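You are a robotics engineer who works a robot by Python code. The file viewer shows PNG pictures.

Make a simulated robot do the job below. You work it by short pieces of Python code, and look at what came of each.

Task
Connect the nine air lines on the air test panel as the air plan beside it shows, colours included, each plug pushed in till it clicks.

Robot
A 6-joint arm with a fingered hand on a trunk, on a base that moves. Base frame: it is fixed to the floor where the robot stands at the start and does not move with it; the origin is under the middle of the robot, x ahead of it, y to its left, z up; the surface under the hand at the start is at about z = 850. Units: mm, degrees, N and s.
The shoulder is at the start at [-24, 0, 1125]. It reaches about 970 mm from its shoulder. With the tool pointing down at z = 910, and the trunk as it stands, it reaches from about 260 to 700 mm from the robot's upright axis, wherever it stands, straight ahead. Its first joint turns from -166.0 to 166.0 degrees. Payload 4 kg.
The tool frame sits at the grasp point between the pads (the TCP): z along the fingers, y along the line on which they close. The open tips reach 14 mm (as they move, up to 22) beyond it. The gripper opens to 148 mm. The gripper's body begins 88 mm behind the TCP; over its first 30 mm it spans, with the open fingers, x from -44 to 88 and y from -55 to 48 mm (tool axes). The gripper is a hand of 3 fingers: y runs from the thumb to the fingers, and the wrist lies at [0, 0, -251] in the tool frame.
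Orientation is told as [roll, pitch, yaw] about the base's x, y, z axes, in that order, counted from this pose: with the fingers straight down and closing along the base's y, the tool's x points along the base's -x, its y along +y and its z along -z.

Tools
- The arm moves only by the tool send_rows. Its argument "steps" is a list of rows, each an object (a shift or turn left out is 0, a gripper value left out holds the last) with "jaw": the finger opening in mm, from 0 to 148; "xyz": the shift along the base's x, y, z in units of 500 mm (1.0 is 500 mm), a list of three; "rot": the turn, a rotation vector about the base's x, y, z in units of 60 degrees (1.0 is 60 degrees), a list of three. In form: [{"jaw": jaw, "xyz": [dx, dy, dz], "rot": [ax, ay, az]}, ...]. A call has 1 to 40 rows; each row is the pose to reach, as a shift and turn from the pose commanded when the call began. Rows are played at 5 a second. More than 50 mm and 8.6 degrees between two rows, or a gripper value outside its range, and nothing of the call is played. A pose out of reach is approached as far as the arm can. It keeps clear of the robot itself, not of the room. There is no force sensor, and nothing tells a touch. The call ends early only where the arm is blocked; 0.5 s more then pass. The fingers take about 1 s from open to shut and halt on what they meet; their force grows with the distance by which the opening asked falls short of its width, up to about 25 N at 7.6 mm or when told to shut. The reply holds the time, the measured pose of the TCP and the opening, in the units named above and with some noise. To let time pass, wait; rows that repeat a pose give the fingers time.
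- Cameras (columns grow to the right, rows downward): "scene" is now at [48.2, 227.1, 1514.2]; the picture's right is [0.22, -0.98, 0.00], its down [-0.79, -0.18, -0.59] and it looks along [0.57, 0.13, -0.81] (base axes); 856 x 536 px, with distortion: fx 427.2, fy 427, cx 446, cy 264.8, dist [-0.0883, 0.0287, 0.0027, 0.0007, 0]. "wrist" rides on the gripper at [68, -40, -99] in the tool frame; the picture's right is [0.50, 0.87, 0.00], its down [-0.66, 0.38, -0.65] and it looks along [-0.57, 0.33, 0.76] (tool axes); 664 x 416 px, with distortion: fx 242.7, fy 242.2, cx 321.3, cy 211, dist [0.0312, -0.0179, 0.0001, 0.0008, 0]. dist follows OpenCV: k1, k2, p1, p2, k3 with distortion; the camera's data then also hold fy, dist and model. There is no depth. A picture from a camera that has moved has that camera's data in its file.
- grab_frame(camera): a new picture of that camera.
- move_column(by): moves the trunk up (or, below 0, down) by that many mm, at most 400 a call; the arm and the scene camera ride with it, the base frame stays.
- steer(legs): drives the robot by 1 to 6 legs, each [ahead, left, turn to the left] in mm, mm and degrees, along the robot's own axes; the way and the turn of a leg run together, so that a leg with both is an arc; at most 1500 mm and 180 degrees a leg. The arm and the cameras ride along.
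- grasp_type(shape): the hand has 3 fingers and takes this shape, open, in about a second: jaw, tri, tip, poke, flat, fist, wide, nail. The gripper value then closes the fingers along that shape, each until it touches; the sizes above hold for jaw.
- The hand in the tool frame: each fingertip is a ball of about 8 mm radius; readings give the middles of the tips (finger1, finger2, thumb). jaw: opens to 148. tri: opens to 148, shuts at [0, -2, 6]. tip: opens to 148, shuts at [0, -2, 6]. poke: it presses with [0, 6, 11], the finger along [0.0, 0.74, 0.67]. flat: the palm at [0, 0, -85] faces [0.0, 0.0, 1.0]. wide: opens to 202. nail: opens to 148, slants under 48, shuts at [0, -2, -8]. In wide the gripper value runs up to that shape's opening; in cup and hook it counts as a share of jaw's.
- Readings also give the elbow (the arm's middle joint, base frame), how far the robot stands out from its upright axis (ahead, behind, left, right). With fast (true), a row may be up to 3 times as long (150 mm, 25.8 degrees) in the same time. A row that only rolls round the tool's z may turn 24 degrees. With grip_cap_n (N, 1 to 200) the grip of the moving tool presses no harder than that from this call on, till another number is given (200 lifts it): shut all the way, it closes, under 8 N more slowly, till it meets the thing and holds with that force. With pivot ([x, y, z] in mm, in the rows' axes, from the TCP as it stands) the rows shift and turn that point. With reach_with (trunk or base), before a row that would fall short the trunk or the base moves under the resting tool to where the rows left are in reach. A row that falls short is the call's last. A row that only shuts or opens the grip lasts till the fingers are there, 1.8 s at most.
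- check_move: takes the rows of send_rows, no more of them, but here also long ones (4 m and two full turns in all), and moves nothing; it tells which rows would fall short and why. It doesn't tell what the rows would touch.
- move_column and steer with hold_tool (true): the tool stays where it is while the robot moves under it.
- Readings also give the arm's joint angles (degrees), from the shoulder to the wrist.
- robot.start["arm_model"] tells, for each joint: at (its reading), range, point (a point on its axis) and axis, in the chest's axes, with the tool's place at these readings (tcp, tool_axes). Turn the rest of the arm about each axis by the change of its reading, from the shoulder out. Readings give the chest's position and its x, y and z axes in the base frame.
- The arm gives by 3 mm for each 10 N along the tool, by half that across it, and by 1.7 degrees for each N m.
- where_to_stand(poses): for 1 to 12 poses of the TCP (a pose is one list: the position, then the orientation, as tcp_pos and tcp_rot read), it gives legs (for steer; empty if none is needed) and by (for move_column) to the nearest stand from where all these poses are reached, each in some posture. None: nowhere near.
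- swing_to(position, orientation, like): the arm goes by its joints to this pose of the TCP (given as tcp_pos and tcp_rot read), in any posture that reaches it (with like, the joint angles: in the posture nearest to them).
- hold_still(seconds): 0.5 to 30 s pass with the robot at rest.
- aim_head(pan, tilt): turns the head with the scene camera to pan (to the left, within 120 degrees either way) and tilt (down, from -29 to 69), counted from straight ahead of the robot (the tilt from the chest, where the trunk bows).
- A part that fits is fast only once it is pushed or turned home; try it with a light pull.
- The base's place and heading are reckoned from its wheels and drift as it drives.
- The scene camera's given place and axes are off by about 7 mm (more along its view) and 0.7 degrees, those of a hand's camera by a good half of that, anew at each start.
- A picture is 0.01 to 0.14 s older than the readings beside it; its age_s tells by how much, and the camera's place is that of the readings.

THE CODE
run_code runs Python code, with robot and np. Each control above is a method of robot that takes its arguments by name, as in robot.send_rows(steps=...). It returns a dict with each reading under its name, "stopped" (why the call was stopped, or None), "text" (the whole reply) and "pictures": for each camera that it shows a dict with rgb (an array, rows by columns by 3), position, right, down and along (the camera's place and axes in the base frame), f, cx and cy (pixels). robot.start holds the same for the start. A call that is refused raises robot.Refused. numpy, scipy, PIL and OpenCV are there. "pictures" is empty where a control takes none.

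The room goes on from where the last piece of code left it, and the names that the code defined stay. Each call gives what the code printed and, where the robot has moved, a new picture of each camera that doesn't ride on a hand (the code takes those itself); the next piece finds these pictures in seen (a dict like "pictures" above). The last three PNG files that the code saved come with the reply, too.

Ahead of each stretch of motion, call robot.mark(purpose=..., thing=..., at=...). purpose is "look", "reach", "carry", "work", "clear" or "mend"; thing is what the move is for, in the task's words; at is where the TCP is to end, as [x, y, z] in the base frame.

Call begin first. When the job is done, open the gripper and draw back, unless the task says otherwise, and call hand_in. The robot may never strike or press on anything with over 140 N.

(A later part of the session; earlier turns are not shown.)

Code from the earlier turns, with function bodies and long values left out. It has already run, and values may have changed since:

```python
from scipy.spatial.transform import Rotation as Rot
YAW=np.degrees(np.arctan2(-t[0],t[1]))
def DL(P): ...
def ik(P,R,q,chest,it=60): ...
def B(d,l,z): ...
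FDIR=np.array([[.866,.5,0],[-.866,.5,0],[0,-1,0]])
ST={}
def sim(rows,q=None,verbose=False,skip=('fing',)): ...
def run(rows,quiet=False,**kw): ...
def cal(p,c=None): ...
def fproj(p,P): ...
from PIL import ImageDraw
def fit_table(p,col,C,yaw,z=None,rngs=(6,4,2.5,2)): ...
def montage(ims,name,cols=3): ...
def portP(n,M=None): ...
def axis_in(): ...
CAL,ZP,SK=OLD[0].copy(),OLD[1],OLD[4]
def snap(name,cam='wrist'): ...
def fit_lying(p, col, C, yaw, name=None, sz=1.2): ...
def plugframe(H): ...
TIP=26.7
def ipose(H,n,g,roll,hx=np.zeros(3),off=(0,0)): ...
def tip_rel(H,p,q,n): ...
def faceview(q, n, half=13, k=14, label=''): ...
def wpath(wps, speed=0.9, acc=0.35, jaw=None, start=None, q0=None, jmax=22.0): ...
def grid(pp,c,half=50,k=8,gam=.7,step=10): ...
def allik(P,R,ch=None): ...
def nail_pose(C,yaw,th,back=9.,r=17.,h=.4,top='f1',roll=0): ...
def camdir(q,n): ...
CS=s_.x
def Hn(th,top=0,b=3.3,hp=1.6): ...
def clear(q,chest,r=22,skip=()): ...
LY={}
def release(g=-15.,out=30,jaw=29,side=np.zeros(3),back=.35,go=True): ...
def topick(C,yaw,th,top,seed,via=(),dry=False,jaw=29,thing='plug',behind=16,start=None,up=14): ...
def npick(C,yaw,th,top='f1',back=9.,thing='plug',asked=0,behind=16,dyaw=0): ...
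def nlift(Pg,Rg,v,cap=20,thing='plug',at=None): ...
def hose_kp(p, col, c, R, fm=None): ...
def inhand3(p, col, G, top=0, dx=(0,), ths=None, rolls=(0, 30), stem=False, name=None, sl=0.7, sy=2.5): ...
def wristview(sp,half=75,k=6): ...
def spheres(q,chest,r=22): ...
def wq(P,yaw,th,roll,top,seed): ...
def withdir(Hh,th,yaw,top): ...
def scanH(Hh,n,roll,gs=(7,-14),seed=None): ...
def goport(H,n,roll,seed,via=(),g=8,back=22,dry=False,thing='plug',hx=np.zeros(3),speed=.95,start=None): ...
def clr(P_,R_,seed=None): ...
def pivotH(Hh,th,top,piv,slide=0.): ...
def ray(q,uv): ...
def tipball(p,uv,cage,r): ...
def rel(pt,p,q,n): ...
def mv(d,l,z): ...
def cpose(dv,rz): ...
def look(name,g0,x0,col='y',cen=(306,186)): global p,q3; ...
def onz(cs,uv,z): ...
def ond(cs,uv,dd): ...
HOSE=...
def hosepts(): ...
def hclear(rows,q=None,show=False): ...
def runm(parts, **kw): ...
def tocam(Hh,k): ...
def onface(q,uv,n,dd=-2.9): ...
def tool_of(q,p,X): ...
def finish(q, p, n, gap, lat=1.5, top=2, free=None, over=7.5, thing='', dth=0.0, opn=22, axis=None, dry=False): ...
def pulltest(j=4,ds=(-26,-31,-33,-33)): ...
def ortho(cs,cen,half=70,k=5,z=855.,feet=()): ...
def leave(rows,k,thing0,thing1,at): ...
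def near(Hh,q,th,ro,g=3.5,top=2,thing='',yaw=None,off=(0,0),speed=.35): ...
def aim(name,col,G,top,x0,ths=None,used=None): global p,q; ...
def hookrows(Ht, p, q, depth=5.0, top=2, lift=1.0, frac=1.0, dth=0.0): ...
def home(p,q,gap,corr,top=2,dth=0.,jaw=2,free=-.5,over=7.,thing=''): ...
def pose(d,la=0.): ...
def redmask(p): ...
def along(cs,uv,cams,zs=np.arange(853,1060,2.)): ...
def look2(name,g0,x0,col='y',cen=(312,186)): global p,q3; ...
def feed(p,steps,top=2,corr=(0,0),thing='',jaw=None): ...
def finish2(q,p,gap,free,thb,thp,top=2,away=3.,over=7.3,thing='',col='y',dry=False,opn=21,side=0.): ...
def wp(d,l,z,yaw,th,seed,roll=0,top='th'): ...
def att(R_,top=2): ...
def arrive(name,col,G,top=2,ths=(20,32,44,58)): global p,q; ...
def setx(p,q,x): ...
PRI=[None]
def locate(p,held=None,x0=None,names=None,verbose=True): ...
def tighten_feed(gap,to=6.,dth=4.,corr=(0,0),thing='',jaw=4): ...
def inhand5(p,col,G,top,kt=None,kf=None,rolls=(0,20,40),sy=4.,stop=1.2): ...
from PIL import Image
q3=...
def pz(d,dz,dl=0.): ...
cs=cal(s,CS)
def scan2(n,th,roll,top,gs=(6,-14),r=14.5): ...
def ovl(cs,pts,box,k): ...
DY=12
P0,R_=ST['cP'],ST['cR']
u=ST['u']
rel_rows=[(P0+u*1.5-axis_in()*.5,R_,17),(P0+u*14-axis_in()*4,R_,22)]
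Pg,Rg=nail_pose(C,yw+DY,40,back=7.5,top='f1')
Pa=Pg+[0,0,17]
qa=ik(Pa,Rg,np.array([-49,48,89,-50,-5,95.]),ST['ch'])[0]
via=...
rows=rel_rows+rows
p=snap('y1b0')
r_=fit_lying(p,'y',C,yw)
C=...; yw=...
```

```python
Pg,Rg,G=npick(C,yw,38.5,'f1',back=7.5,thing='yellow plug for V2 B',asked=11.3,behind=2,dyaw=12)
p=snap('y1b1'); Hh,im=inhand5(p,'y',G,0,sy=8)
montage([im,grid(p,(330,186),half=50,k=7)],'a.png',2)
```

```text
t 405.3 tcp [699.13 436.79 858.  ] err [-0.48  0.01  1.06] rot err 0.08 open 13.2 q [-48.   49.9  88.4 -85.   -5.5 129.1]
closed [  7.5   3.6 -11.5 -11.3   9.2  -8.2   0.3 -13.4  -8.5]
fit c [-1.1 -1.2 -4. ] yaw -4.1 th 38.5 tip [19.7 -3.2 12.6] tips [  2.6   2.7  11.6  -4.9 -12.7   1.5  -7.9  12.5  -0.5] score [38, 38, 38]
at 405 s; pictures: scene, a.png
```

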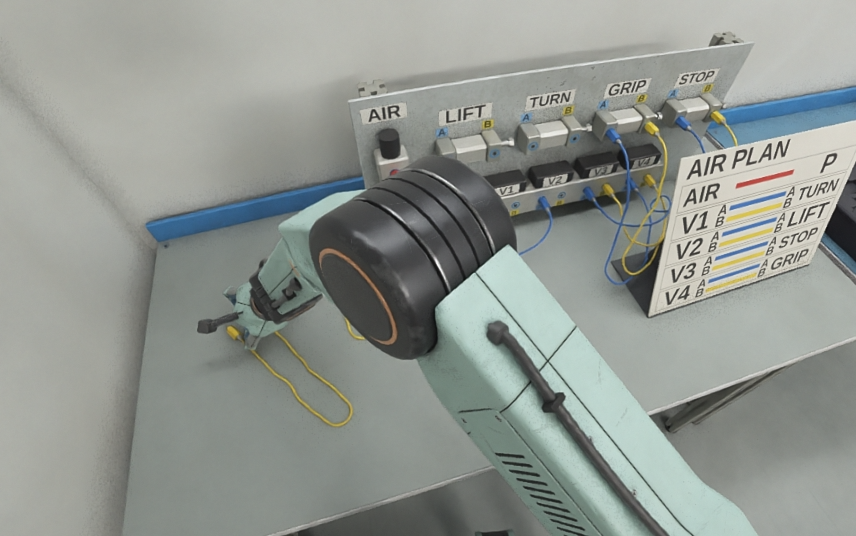

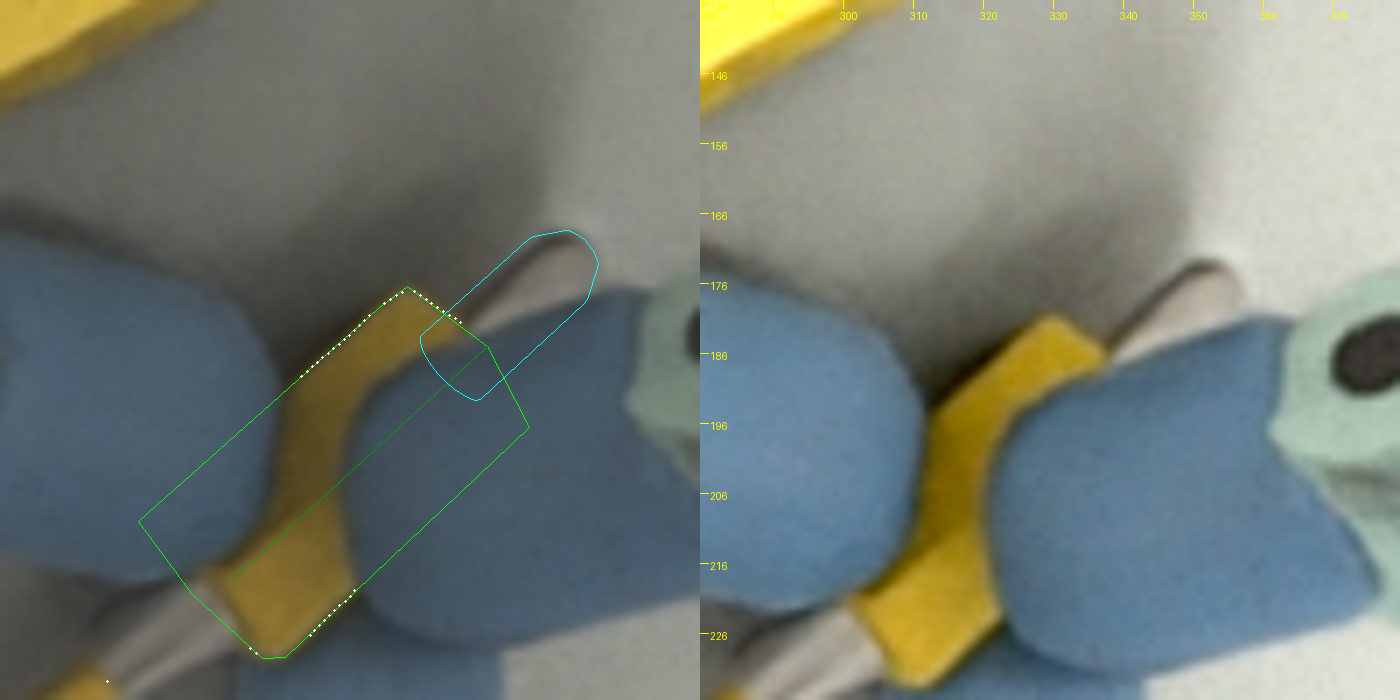

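```python
n='2B'; ro=10; PRI[0]=[-.6,-1.5,2.3]
Hd=withdir(Hn(38,0,b=6),39,0,0); P1,R1=ipose(Hd,n,9,ro); print(allik(P1,R1))
lift=[(ST['cP']+[0,0,5],ST['cR'],11.3),(ST['cP']+[0,0,16],ST['cR'],11.3)]
via=[(B(660,405,900),[-75,-4,118]),(B(560,300,915),[-55,0,105]),(B(505,150,918),[-45,2,100]),(B(510,0,922),[-42,0,95]),(B(590,-135,932),[-42,-6,88])]
rows=goport(Hd,n,ro,np.array([5,33,106,-46,-9,83.]),via=via,back=25,g=9,dry=2,start=lift[-1]); hclear(rows); print(DL(P1)); print([att(r_[1],0) for r_ in rows[::3]])
```

```text
[array([  5.12,  32.65, 106.97, -43.26,  -9.47,  80.5 ]), array([  5.12,  32.65, 106.96, 136.62,   9.47, -99.38])]
0 [689.62 430.5  884.48] [-48.3   45.92  91.87 -89.69  -5.02 132.45] 0.0 5 (25, 'table', 'fing1t')
1 [666.42 410.59 897.68] [-48.32  41.28  98.47 -77.83  -4.22 120.39] 0.0 12 (39, 'table', 'fing1t')
2 [632.86 381.36 906.06] [-48.25  36.01 106.45 -68.33  -2.95 113.3 ] 0.0 10 (48, 'table', 'fing1t')
3 [600.22 350.28 910.85] [-47.92  31.33 113.59 -62.69  -1.61 109.81] 0.0 7 (54, 'table', 'fing1b')
4 [570.63 316.13 914.12] [-46.99  27.03 120.08 -60.47  -0.41 109.63] 0.1 6 (58, 'table', 'fing1b')
5 [547.33 277.31 915.74] [-44.95  23.23 125.8  -57.83   0.46 108.95] 0.1 6 (60, 'table', 'fing1b')
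6 [527.1  236.76 916.56] [-42.12  19.8  130.86 -50.58   1.2  103.57] 0.1 7 (62, 'table', 'fing1b')
7 [511.55 194.22 917.2 ] [-38.31  16.79 135.13 -47.51   1.76 101.95] 0.0 4 (63, 'table', 'fing1b')
8 [505.01 149.5  918.01] [-33.2   14.53 138.02 -45.57   1.99 100.57] 0.0 5 (64, 'table', 'fing1b')
9 [505.51 104.18 919.01] [-27.19  13.07 139.6  -44.4    1.74  99.28] 0.0 6 (66, 'table', 'fing1b')
10 [506.89  58.87 920.1 ] [-20.82  12.1  140.53 -43.77   1.13  98.28] 0.0 6 (67, 'table', 'fing1b')
11 [509.14  13.61 921.48] [-14.33  11.64 140.75 -44.5    0.28  98.  ] 0.0 6 (68, 'table', 'fing1t')
12 [516.8  -30.8  923.88] [ -8.07  11.95 139.72 -43.56  -0.84  95.34] 0.0 6 (70, 'table', 'fing1t')
13 [536.85 -71.21 927.44] [ -2.91  13.49 136.74 -42.54  -2.42  92.69] 0.0 5 (72, 'table', 'fing1t')
14 [ 563.64 -107.59  930.68] [  1.04  15.94 132.6  -42.26  -4.25  90.51] 0.0 4 (74, 'table', 'fing1t')
15 [ 595.48 -139.77  931.93] [  3.93  19.27 127.57 -42.13  -6.36  87.56] 0.0 5 (62, 'sign', 'fing4b')
16 [ 632.33 -166.02  929.86] [  5.73  23.49 121.86 -40.51  -8.93  81.84] 0.0 6 (47, 'sign', 'fing5b')
17 [ 672.65 -186.42  926.94] [  6.51  28.03 115.63 -38.3  -11.32  75.71] 0.0 6 (38, 'plugs', 'fing2a')
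18 [ 705.25 -192.28  925.98] [  5.94  31.22 110.48 -38.25 -11.73  74.58] 0.0 5 (23, 'manif', 'fing2a')
19 [ 721.96 -192.42  925.98] [  5.11  32.65 106.98 -43.12  -9.48  80.37] 0.0 6 (6, 'manif', 'fing2a')
rows 20 end q [  5.11  32.65 106.98 -43.12  -9.48  80.37] max dq 12 max err 0.1 clear (6, 'manif', 'fing2a', 19)
hoses {'LA': (115, 'fing4a', 10), 'AIR': (52, 'fing2b', 6), '2A': (7, 'fing2t', 19), 'GA': (-9, 'fing5b', 19)}
[ 721.96 -192.42  925.98]
['lean 39 head 48 roll -1', 'lean 31 head 43 roll 0', 'lean 23 head 31 roll 2', 'lean 19 head 14 roll 1', 'lean 21 head -1 roll -1', 'lean 31 head -6 roll -4', 'lean 40 head -0 roll -10']
at 405 s; pictures: none, as the robot has not moved
```

```python
via=[(B(660,405,900),[-70,-6,113]),(B(560,300,915),[-52,-6,102]),(B(508,150,918),[-45,-5,100]),(B(512,0,922),[-42,-5,95]),(B(592,-130,932),[-42,-8,88])]
rows=goport(Hd,n,ro,np.array([5,33,106,-46,-9,83.]),via=via,back=25,g=9,dry=1,start=lift[-1]); hclear(rows)
robot.mark(purpose='carry',thing='yellow plug to V2 B',at=[float(v) for v in P1])
rows=[(a_,b_,11.3) for a_,b_,_ in rows]
run(lift+rows+[rows[-1]],grip_cap_n=15); print(ST['tips'].ravel())
p=snap('y1b2'); H5,im5=inhand5(p,'y',Hh,0,sy=8); q=locate(p,held=H5); print(tip_rel(H5,p,q,n))
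montage([im5,grid(p,(335,180),half=50,k=7)],'a.png',2); Image.fromarray(p['rgb']).resize((1328,832),Image.BICUBIC).save('w.png')
```

```text
rows 20 end q [  5.11  32.65 106.98 -43.12  -9.48  80.37] max dq 14 max err 0.0 clear (6, 'manif', 'fing2a', 19)
hoses {'LA': (115, 'fing4a', 10), 'AIR': (49, 'fing2b', 6), '2A': (7, 'fing2t', 19), 'GA': (-9, 'fing5b', 19)}
t 410.4 tcp [ 720.17 -191.18  928.3 ] err [-1.79  1.24  2.32] rot err 0.37 open 12.1 q [  5.2  32.1 107.5 -43.4  -9.7  80.7]
[  9.5   5.9 -10.4 -11.3   9.2  -8.2   0.3 -13.4  -8.5]
fit c [-1.  -1.5 -2.8] yaw -4.6 th 34.7 tip [20.8 -3.7 12.3] tips [  5.6   2.4  13.1  -5.5 -12.4   2.8  -8.7  12.7   0.9] score [33, 33, 33]
hand off [-2.25  0.2   1.02  0.   -0.01  0.01] sd [0.57 0.71 0.75] {'2B': 48} score 47
(array([-9.35, -3.22,  3.95]), array([-4.39,  5.  , -6.54]))
at 411 s; pictures: scene, a.png, w.png
```

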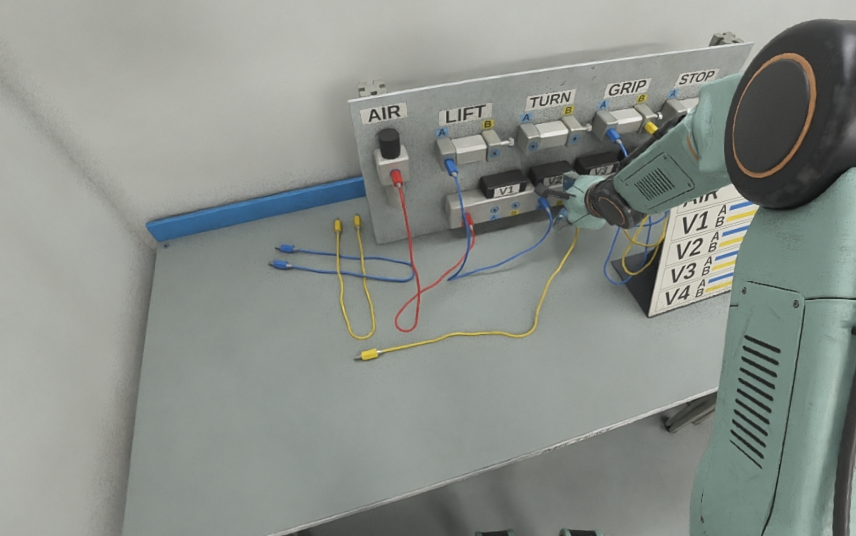

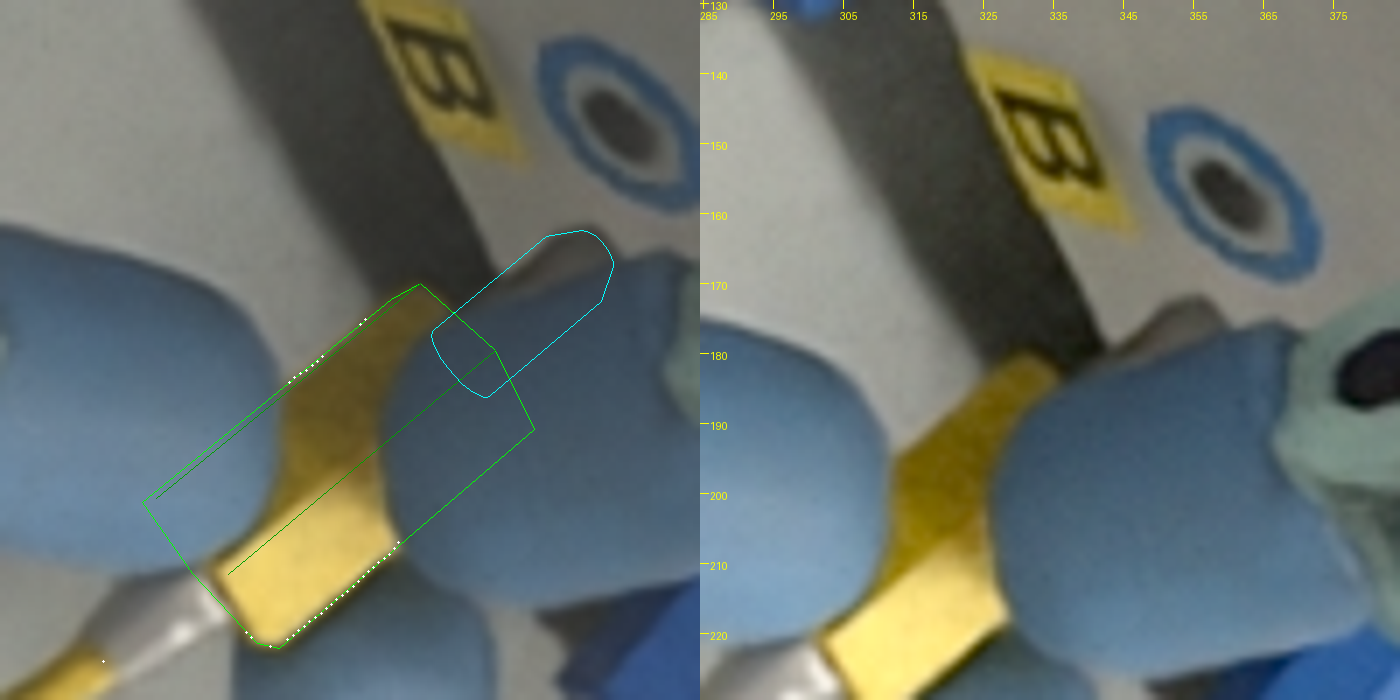

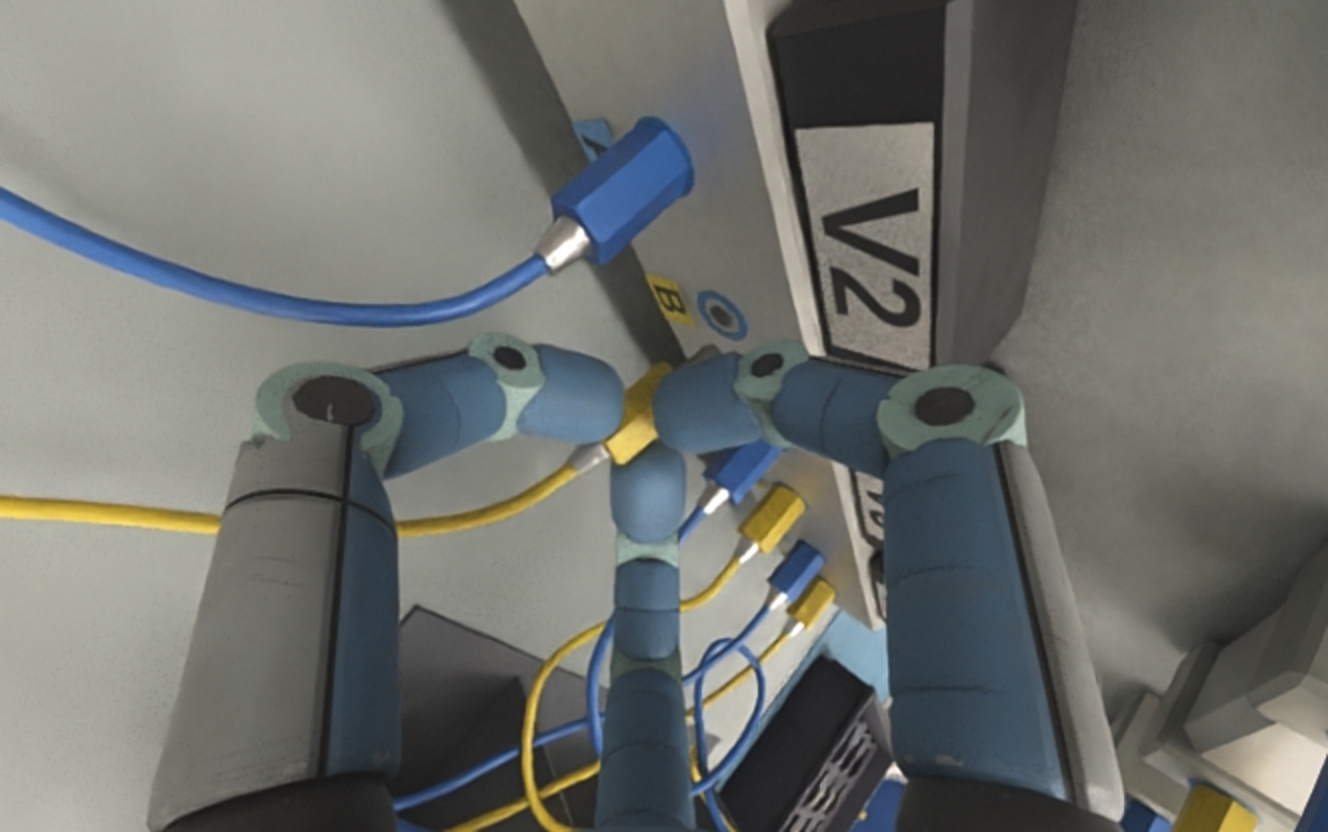

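```python
print(q['x'])
def tipmove(Hnow,Hnew,p,q,n,tgt,dth,top,jaw,k=3):
    # the hand leans back by dth while the expected tip goes to tgt (d,l,z from the mouth)
    R_=ST['cR']; u=R_@FDIR[top]; u-=axis_in()*(u@axis_in()); u/=np.linalg.norm(u)
    t0=Hnow[0]+Hnow[1][:,0]*TIP; t1=Hnew[0]+Hnew[1][:,0]*TIP; r0=rel(t0,p,q,n); X0=ST['cP']+R_@t0; X1=X0+mv(*(np.array(tgt)-r0))
    R1=Rot.from_rotvec(np.cross(u,-axis_in())*np.radians(dth)).as_matrix()@R_; P1=X1-R1@t1
    return [(ST['cP']+(P1-ST['cP'])*w,Rot.from_rotvec(np.cross(u,-axis_in())*np.radians(dth*w)).as_matrix()@R_,jaw) for w in np.linspace(0,1,k+1)[1:]]
def pivotH(H,p,top,th,yaw=None):
    T=p['tips']; pin=[i for i in range(3) if i!=top]; mid=(T[pin[0]]+T[pin[1]])/2; a=H[1][:,0]; s_=(mid-H[0])@a; pc=H[0]+a*s_
    F=np.c_[FDIR[top],np.cross(FDIR[top],[0,0,1.]),[0,0,1.]]; y=np.degrees(np.arcsin(a@F[:,1])) if yaw is None else yaw
    a2=F@np.array([np.cos(np.radians(th))*np.cos(np.radians(y)),np.sin(np.radians(y)),np.sin(np.radians(th))*np.cos(np.radians(y))]); c=pc-a2*s_
    return c,plugframe((c,np.c_[a2,a2,a2]))
Hx=pivotH(H5,p,0,46)
rows=tipmove(H5,Hx,p,q,n,(-5,0,0),8,0,8.2); print([DL(r_[0]) for r_ in rows],clr(*rows[-1][:2]),ik(*rows[-1][:2],ST['q'],ST['ch']))
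robot.mark(purpose='work',thing='yellow plug into V2 B',at=[float(v) for v in rows[-1][0]+mv(9,0,0)])
run(rows+[rows[-1]],grip_cap_n=200); print(ST['tips'].ravel())
def look1(name,col,G,top,cen=None,**kw):
    global p,q
    p=snap(name); H,im=inhand5(p,col,G,top,**kw); q=locate(p,held=H); print('tip',tip_rel(H,p,q,n),'off',q['x'][:3],[rel(t,p,q,n).round(1) for t in p['tips']])
    c=fproj(q,portP(n))[0]+(np.array([-5,5]) if top==0 else np.array([5,5]))
    montage([im.resize((520,520)),grid(p,tuple(int(v) for v in c),half=22,k=12),faceview(q,n,k=20)],'a.png',3); return H
H6=look1('y1b3','y',Hx,0,sy=8)
```

```text
[-1.99 -0.14  0.66  0.   -0.01  0.01]
[array([ 723.39, -191.17,  925.73]), array([ 724.83, -189.92,  925.49]), array([ 726.27, -188.67,  925.25])] [(7, 'manif', 'fing2a'), (8, 'plugs', 'fing1t'), (40, 'sign', 'cable'), (47, 'cyl', 'fing5a')] (array([  6.08,  33.86, 110.91, -28.43, -21.91,  64.79]), 0.006951856164891756)
t 411.7 tcp [ 726.  -187.4  927.1] err [-0.27  1.27  1.85] rot err 0.19 open 10.6 q [  6.1  33.4 111.1 -29.3 -21.8  65.6]
[  6.9   4.4 -10.6 -11.3   9.2  -8.2   0.3 -13.4  -8.5]
fit c [-0.8 -1.5 -2.3] yaw -1.6 th 38.0 tip [20.3 -2.3 14.1] tips [  1.9   1.5  12.   -6.8 -12.3   2.2  -8.7  13.1   1.1] score [32, 32, 32]
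hand off [-0.57 -0.59  0.24  0.06  0.02  0.01] sd [0.44 0.46 0.52] {'GB': 8, '2B': 35} score 41
tip (array([-3.77,  2.09,  4.53]), array([-0.66,  9.15, -7.46])) off [-0.86 -0.24  0.57] [array([-30.1,   5.6,  12.1]), array([-37.4,  -9.3,   3.1]), array([-38.5,  15.6,  -1.9])]
at 412 s; pictures: scene, a.png
```

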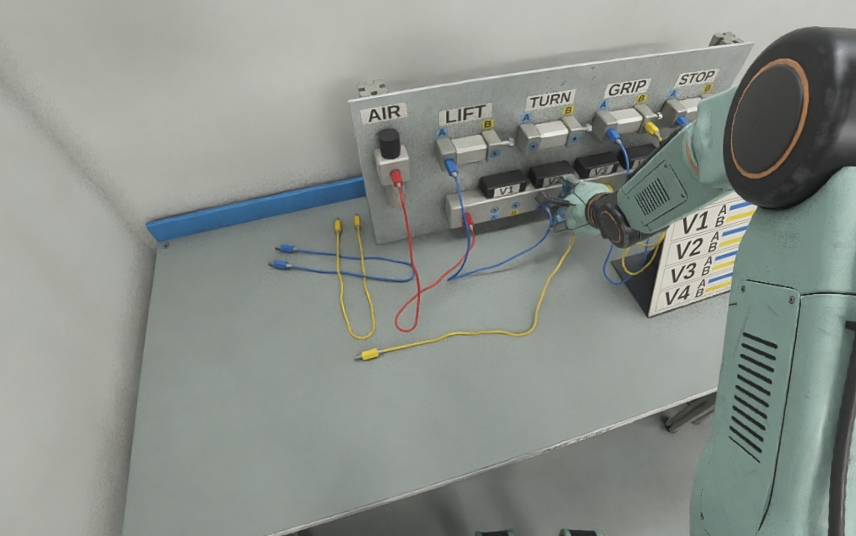

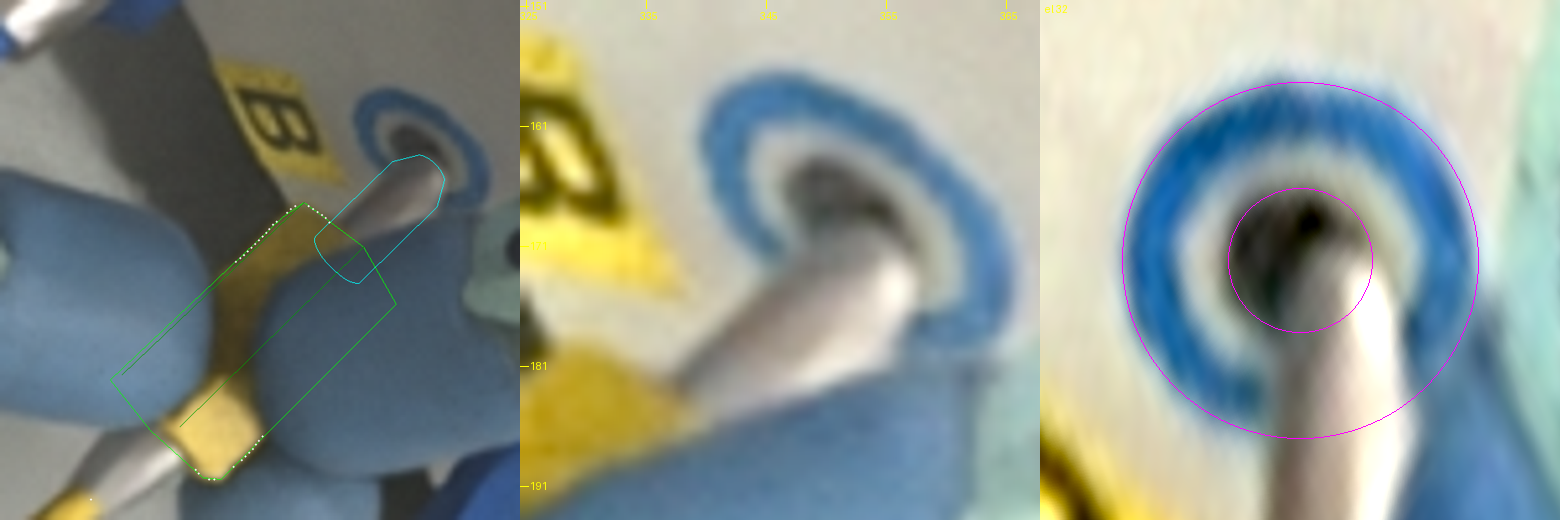

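```python
def fv(q,n):
    u=camdir(q,n); return DL(np.cross(axis_in(),u)),DL(u)
def nudge(d,right,t,jaw=None,steps=1,hold=1):
    v,u=fv(q,n); D=np.array([d,0,0])+v*right+u*t; P0=ST['cP']; print('shift',D)
    rows=[(P0+mv(*(D*w)),ST['cR'],ST['jaw'] if jaw is None else jaw) for w in np.linspace(0,1,steps+1)[1:]]; run(rows+[rows[-1]]*hold)
print(fv(q,n))
nudge(2.2,-2.0,-5.2,steps=2)
H7=look1('y1b4','y',H6,0,sy=8)
```

```text
(array([-0.01, -0.69,  0.72]), array([0.01, 0.72, 0.69]))
shift [ 2.18 -2.38 -5.04]
t 412.4 tcp [ 728.79 -189.6   923.1 ] err [0.34 1.48 2.89] rot err 0.2 open 10.7 q [  6.3  34.3 110.4 -29.4 -22.   65.6]
fit c [-0.7 -1.3 -2.6] yaw -2.2 th 38.8 tip [20.1 -2.3 14.1] tips [  1.2   2.2  13.4  -6.5 -12.5   1.9  -8.6  12.8   0.6] score [33, 33, 33]
hand off [-0.97  0.14  0.69  0.01 -0.02  0.01] sd [0.66 0.74 0.69] {'2B': 36} score 34
tip (array([-1.68, -0.19, -0.65]), array([-1.35,  8.51, -8.2 ])) off [-0.82 -0.03  0.53] [array([-28.8,   4.5,   8.4]), array([-35.2, -11.5,  -1.9]), array([-36.3,  13.4,  -7. ])]
at 412 s; pictures: scene, a.png
```

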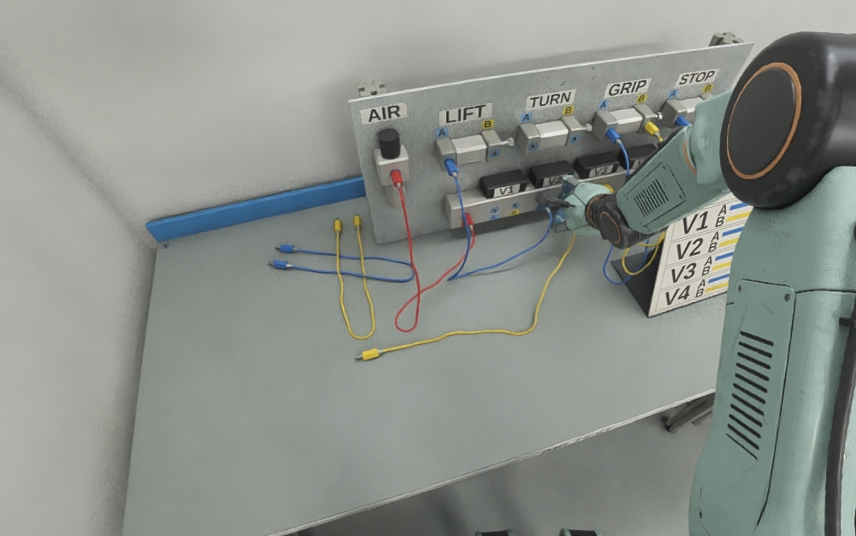

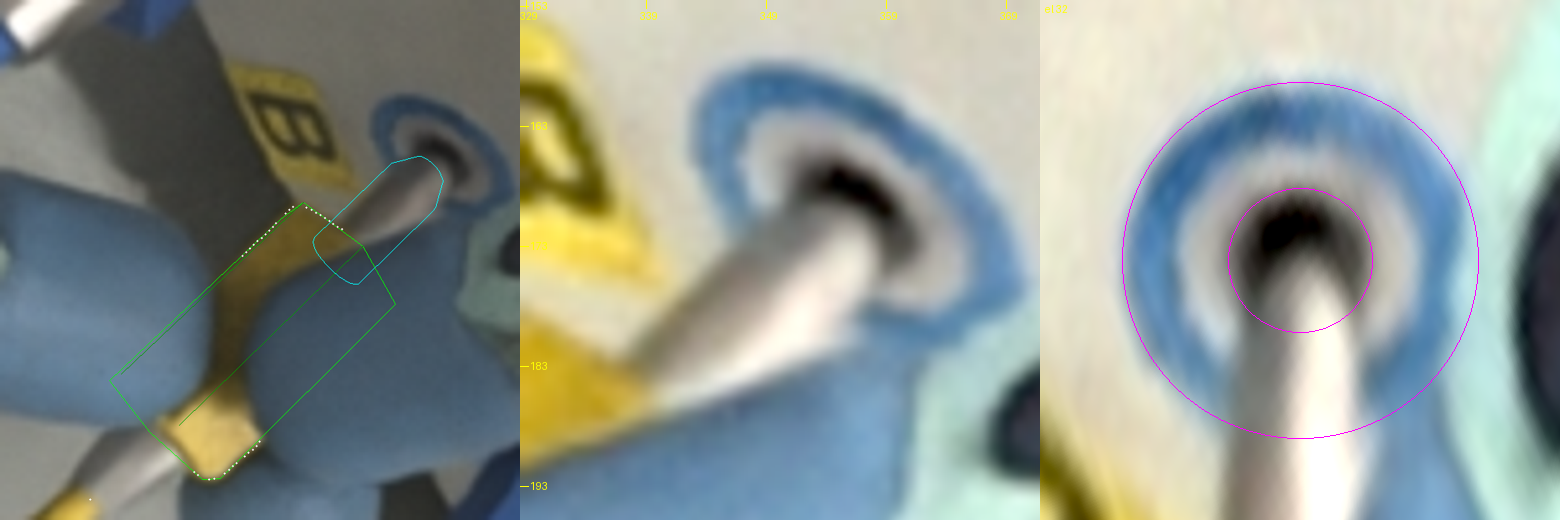

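```python
P0,R_=ST['cP'],ST['cR']; j=ST['jaw']
rows=[(P0+mv(*v),R_,j) for v in [(1.6,0,0),(3.2,0,0),(4.4,0,.3),(5.2,-.2,1.6),(5.8,-.5,3.2),(6.2,-.7,4.6),(6.2,-.7,4.6)]]
run(rows); x=look2('y1b5',10,q['x'],col='y',cen=(335,186)); print(x)
```

```text
t 414.3 tcp [ 733.3  -191.27  926.6 ] err [-1.35  0.57  1.79] rot err 0.27 open 8.7 q [  6.2  34.2 109.3 -30.8 -20.8  67.1]
2B gap 10.5 yaw -2.9 pitch -1.4 roll 48 score 20 rings {'2B': 29} hand off [-1.78 -0.49  0.54]
[array([-21.5,   2.7,  11.9]), array([-29.2, -13.3,   1.4]), array([-29.9,  12.4,  -3. ])]
[10.49 -2.91 -1.41 47.8   0.07  0.06]
at 414 s; pictures: scene, a.png
```

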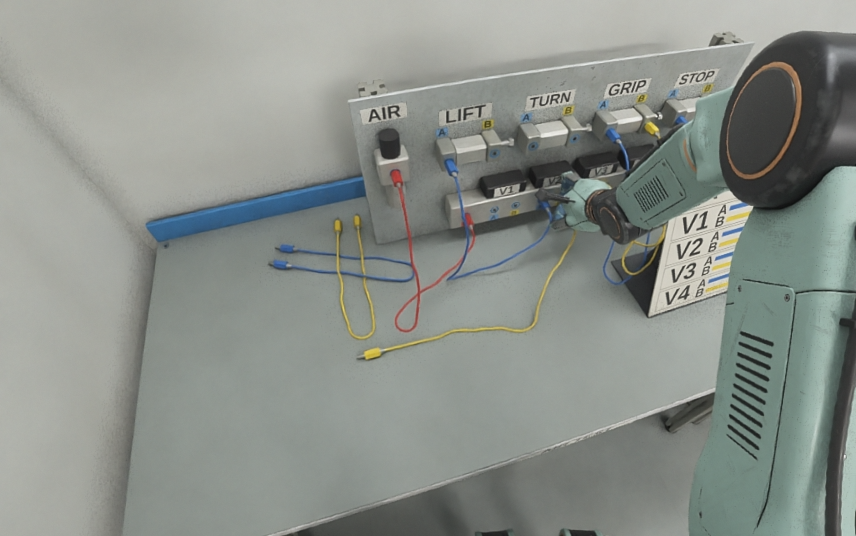

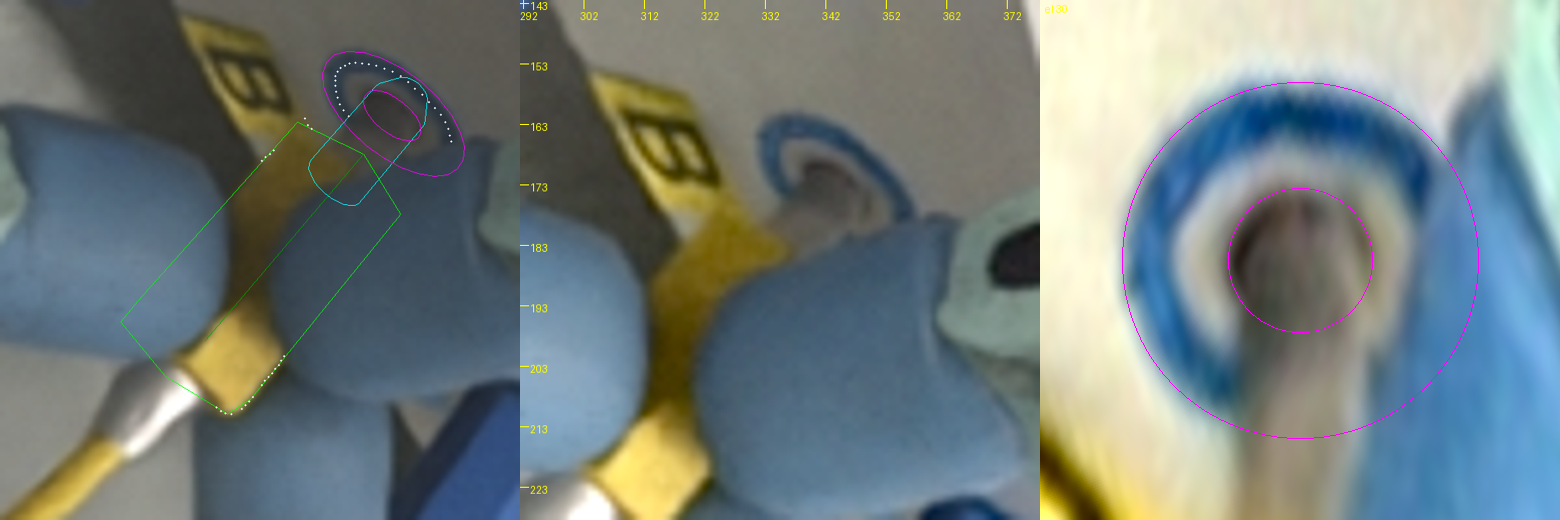

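```python
feed(p,[(1.8,2.5),(3.6,5),(5.2,7)],top=0,corr=(0,.7),thing='yellow plug into V2 B')
x=look2('y1b6',6,q['x'],col='y',cen=(335,186)); print(x)
a,b=finish2(q3,p,x[0],[-1.2,-.3,.5],50,52,top=0,thing='yellow plug into V2 B',dry=True,opn=19)
for r_ in a+b: print(DL(r_[0]),r_[2],clear(ik(*r_[:2],ST['q'],ST['ch'])[0],ST['ch'],r=max(13,(r_[2]+16)/2))[:3])
```

```text
[(0, 'manif', 'fing1a'), (0, 'plugs', 'fing2t'), (32, 'sign', 'cable'), (42, 'panel', 'fing2a')]
t 415.6 tcp [ 737.54 -191.4   928.9 ] err [-2.3   0.3   2.29] rot err 0.24 open 8.4 q [  7.   35.9 111.6 -26.3 -31.3  61.8]
[  8.    4.   -9.9 -11.9   9.2  -6.7   0.8 -13.5  -7.3]
2B gap 5.7 yaw 8.8 pitch 9.0 roll 5 score 27 rings {'2B': 22} hand off [-2.53 -0.77  0.72]
[array([-18.7,   2.9,  13.3]), array([-24.7, -13.6,   2.3]), array([-25.4,  12. ,  -2.2])]
[ 5.69  8.79  9.04  5.15  0.03 -0.02]
from [-24.8   0.8   0.6] 54.0 clear [(4, 'plugs', 'fing2t'), (5, 'manif', 'fing1a')] [(7, 'manif', 'fing2a'), (8, 'plugs', 'fing2t')] [(3, 'manif', 'fing2a'), (3, 'plugs', 'fing2t'), (33, 'sign', 'cable')]
[ 738.51 -192.19  927.41] 12 [(1, 'plugs', 'fing2t'), (2, 'manif', 'fing1a'), (32, 'sign', 'cable')]
[ 737.31 -191.94  928.79] 19 [(1, 'manif', 'fing1a'), (1, 'plugs', 'fing2t'), (33, 'sign', 'cable')]
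[ 733.81 -191.96  928.44] 19 [(3, 'manif', 'fing1a'), (4, 'plugs', 'fing2t'), (34, 'sign', 'cable')]
[ 729.09 -192.39  925.77] 19 [(6, 'manif', 'fing2a'), (8, 'plugs', 'fing1t'), (35, 'sign', 'cable')]
[ 729.09 -192.39  925.77] 8 [(7, 'manif', 'fing2a'), (8, 'plugs', 'fing2t'), (35, 'sign', 'cable')]
[ 730.6 -192.2  926.9] 8 [(7, 'manif', 'fing2a'), (7, 'plugs', 'fing2t'), (35, 'sign', 'cable')]
[ 733.74 -192.23  926.9 ] 8 [(4, 'plugs', 'fing2t'), (5, 'manif', 'fing2a'), (34, 'sign', 'cable')]
[ 736.87 -192.27  926.9 ] 8 [(2, 'manif', 'fing2a'), (2, 'plugs', 'fing2t'), (33, 'sign', 'cable')]
[ 739.99 -192.3   926.9 ] 8 [(0, 'manif', 'fing1a'), (1, 'plugs', 'fing2t'), (33, 'sign', 'cable')]
[ 743.11 -192.33  926.9 ] 8 [(-3, 'manif', 'fing1a'), (0, 'plugs', 'fing2t'), (32, 'sign', 'cable')]
[ 743.11 -192.33  926.9 ] 8 [(-3, 'manif', 'fing1a'), (0, 'plugs', 'fing2t'), (32, 'sign', 'cable')]
at 416 s; pictures: scene, a.png
```

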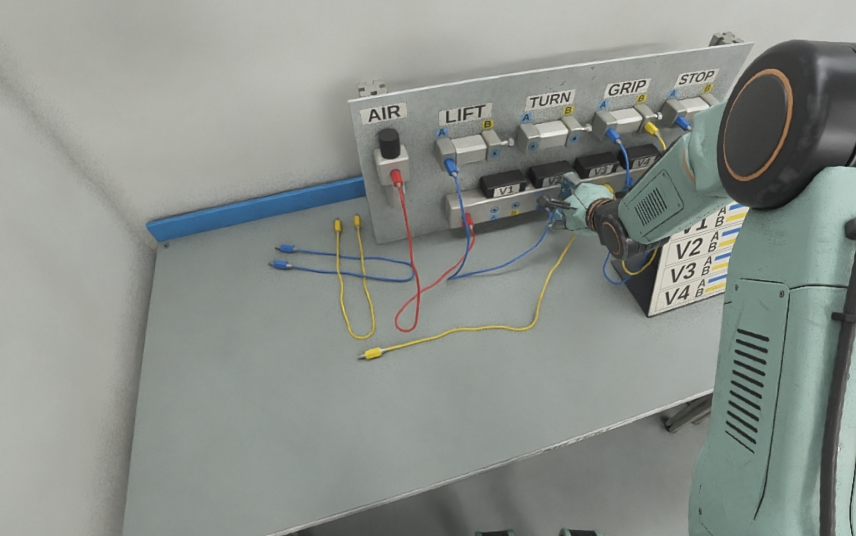

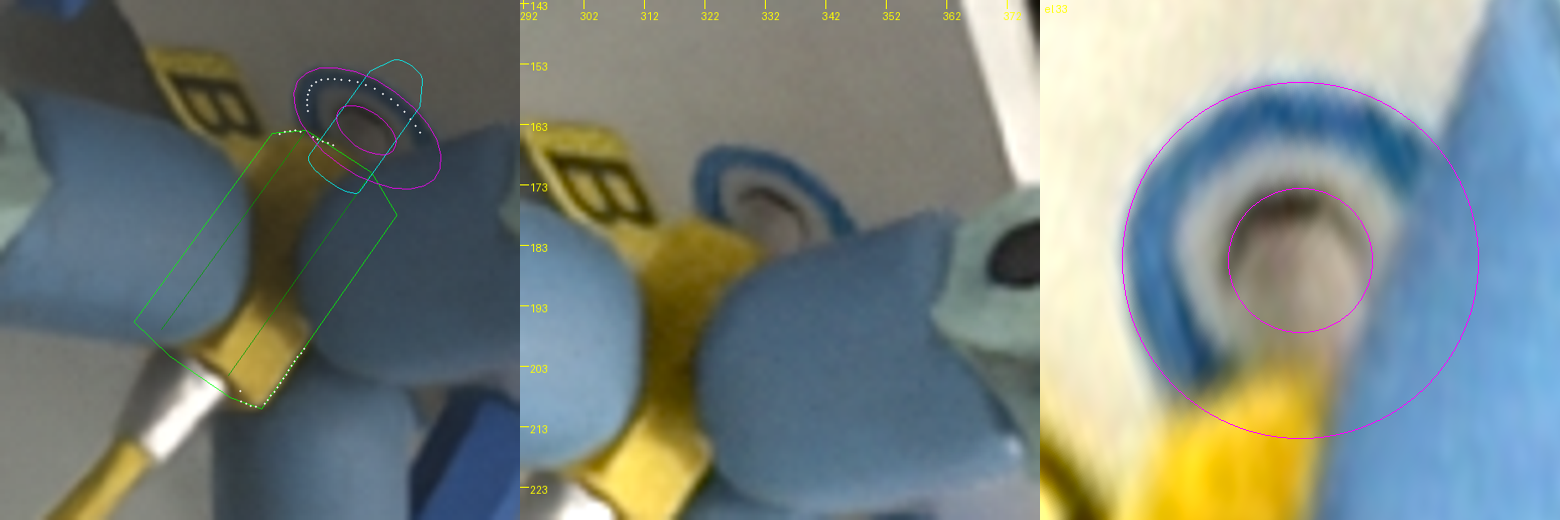

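```python
finish2(q3,p,6.2,[-1.2,-.5,.7],50,52,top=0,thing='yellow plug into V2 B',opn=19,over=7.)
x=look2('y1b7',0.5,[-7,-.5,2],col='y',cen=(325,186)); print(x)
```

```text
from [-24.8   0.6   0.8] 54.0 clear [(4, 'plugs', 'fing2t'), (5, 'manif', 'fing1a')] [(7, 'manif', 'fing2a'), (9, 'plugs', 'fing2t')] [(3, 'manif', 'fing2a'), (3, 'plugs', 'fing2t'), (33, 'sign', 'cable')]
t 418.8 tcp [ 734.23 -190.61  928.1 ] err [-8.59  1.52  1.4 ] rot err 0.63 open 11.8 q [  6.8  35.4 110.8 -27.7 -27.8  63.4]
[  8.3   4.  -10.3 -11.8   6.2  -8.    0.4 -13.9  -8.5]
no rings
2B gap -2.0 yaw 0.9 pitch -0.5 roll -14 score 31 rings {} hand off [-7.43 -1.5   2.3 ]
[array([-20.3,   2. ,  15.5]), array([-28.6, -12.1,   3.5]), array([-28.6,  11.1,   0.1])]
[ -2.03   0.86  -0.5  -14.41  -2.89   0.39]
at 419 s; pictures: scene, a.png
```

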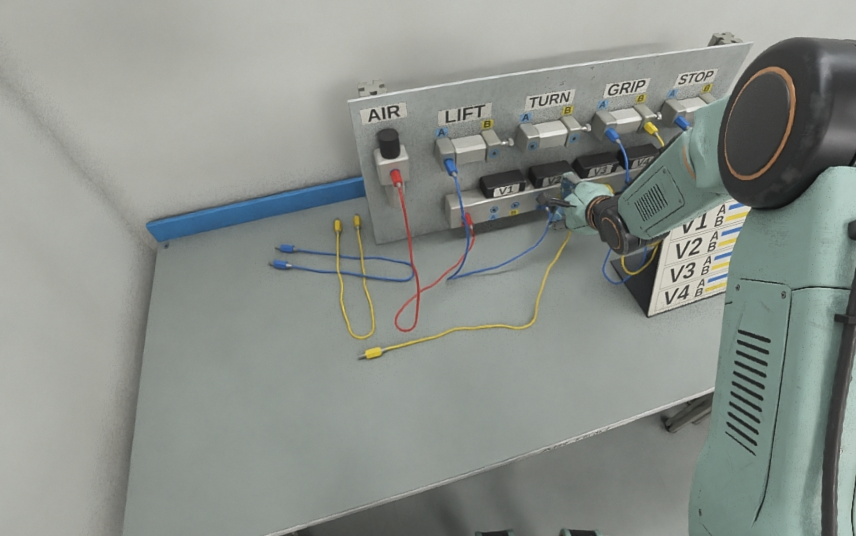

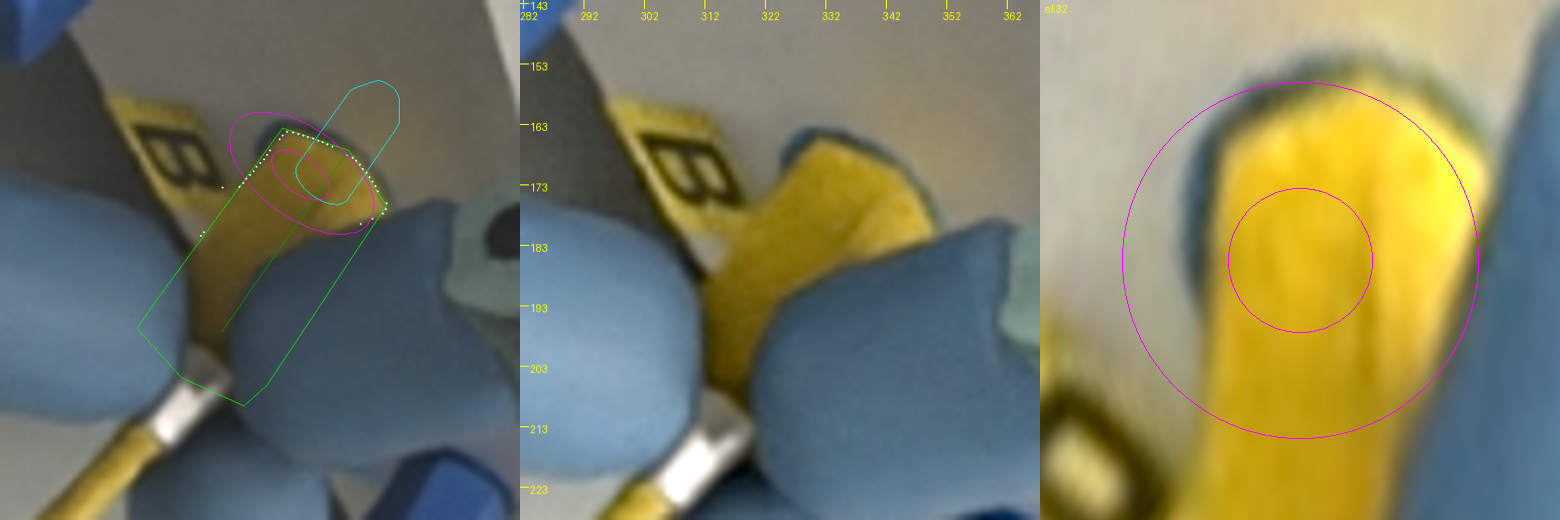

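```python
PRI[0]=[-.8,-.2,.6]
pulltest(5,(-27,-31,-33.5,-33.5)); x=look2('y1b8',.5,[-1,0,1],col='y',cen=(325,186)); print(x)
s=seen['scene']; cs=cal(s,CS)
f=fit_table(cs,'y',onz(cs,(371,354),ZP),YAW+100) ; print(DL(f[0]),f[1]-YAW,f[3]); LY['Y1a']=(f[0],f[1])
C,yw=LY['Y2a']
for tp in ('f1','th'):
  for dy in (-22,-15,-8):
    Pg,Rg=nail_pose(C,yw+dy,39,back=7.5,top=tp)
    for q_ in allik(Pg,Rg)[:1]: print(tp,dy,q_.round(),clear(q_,ST['ch'],r=21)[:4])
```

```text
t 420.1 tcp [ 729.92 -191.4   927.8 ] err [-1.2  0.6  1.1] rot err 0.23 open 5.5 q [  7.1  34.9 112.2 -27.2 -29.1  62.5]
[  2.3   2.3 -12.4  -9.8   6.7  -7.7  -0.5 -12.2  -8.2]
no rings
2B gap 0.5 yaw 0.2 pitch -0.0 roll 46 score 55 rings {} hand off [-0.98 -0.2   0.6 ]
[array([-31. ,   1.4,  10.6]), array([-32.4,  -9.9,   3. ]), array([-33.6,  10.6,  -1.4])]
[ 0.52  0.17 -0.03 45.51  0.1   0.15]
[563.61 237.81 859.92] 89.68319453402894 0.12088507032156838
f1 -22 [-42.  70.  43. -51.  48. 145.] [(-4, 'table', 'fing1b'), (34, 'panel', 'fing4b'), (92, 'reg', 'hand-110'), (108, 'plugs', 'fore')]
f1 -15 [-42.  66.  51. -54.  41. 143.] [(-4, 'table', 'fing1b'), (26, 'panel', 'fing4b'), (86, 'reg', 'hand-110'), (99, 'plugs', 'fore')]
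f1 -8 [-40.  63.  56. -56.  34. 140.] [(-4, 'table', 'fing1b'), (18, 'panel', 'fing4b'), (79, 'reg', 'hand-110'), (89, 'plugs', 'fore')]
th -22 [-42.  70.  43. -51.  48. -95.] [(-4, 'table', 'fing1a'), (0, 'panel', 'cam'), (32, 'reg', 'cam'), (106, 'plugs', 'cam')]
th -15 [-42.  66.  51. -54.  41. -97.] [(-7, 'panel', 'cam'), (-4, 'table', 'fing1a'), (27, 'reg', 'cam'), (99, 'plugs', 'fore')]
th -8 [ -40.   63.   56.  -56.   34. -100.] [(-13, 'panel', 'cam'), (-4, 'table', 'fing1a'), (24, 'reg', 'cam'), (89, 'plugs', 'fore')]
at 420 s; pictures: scene, a.png
```

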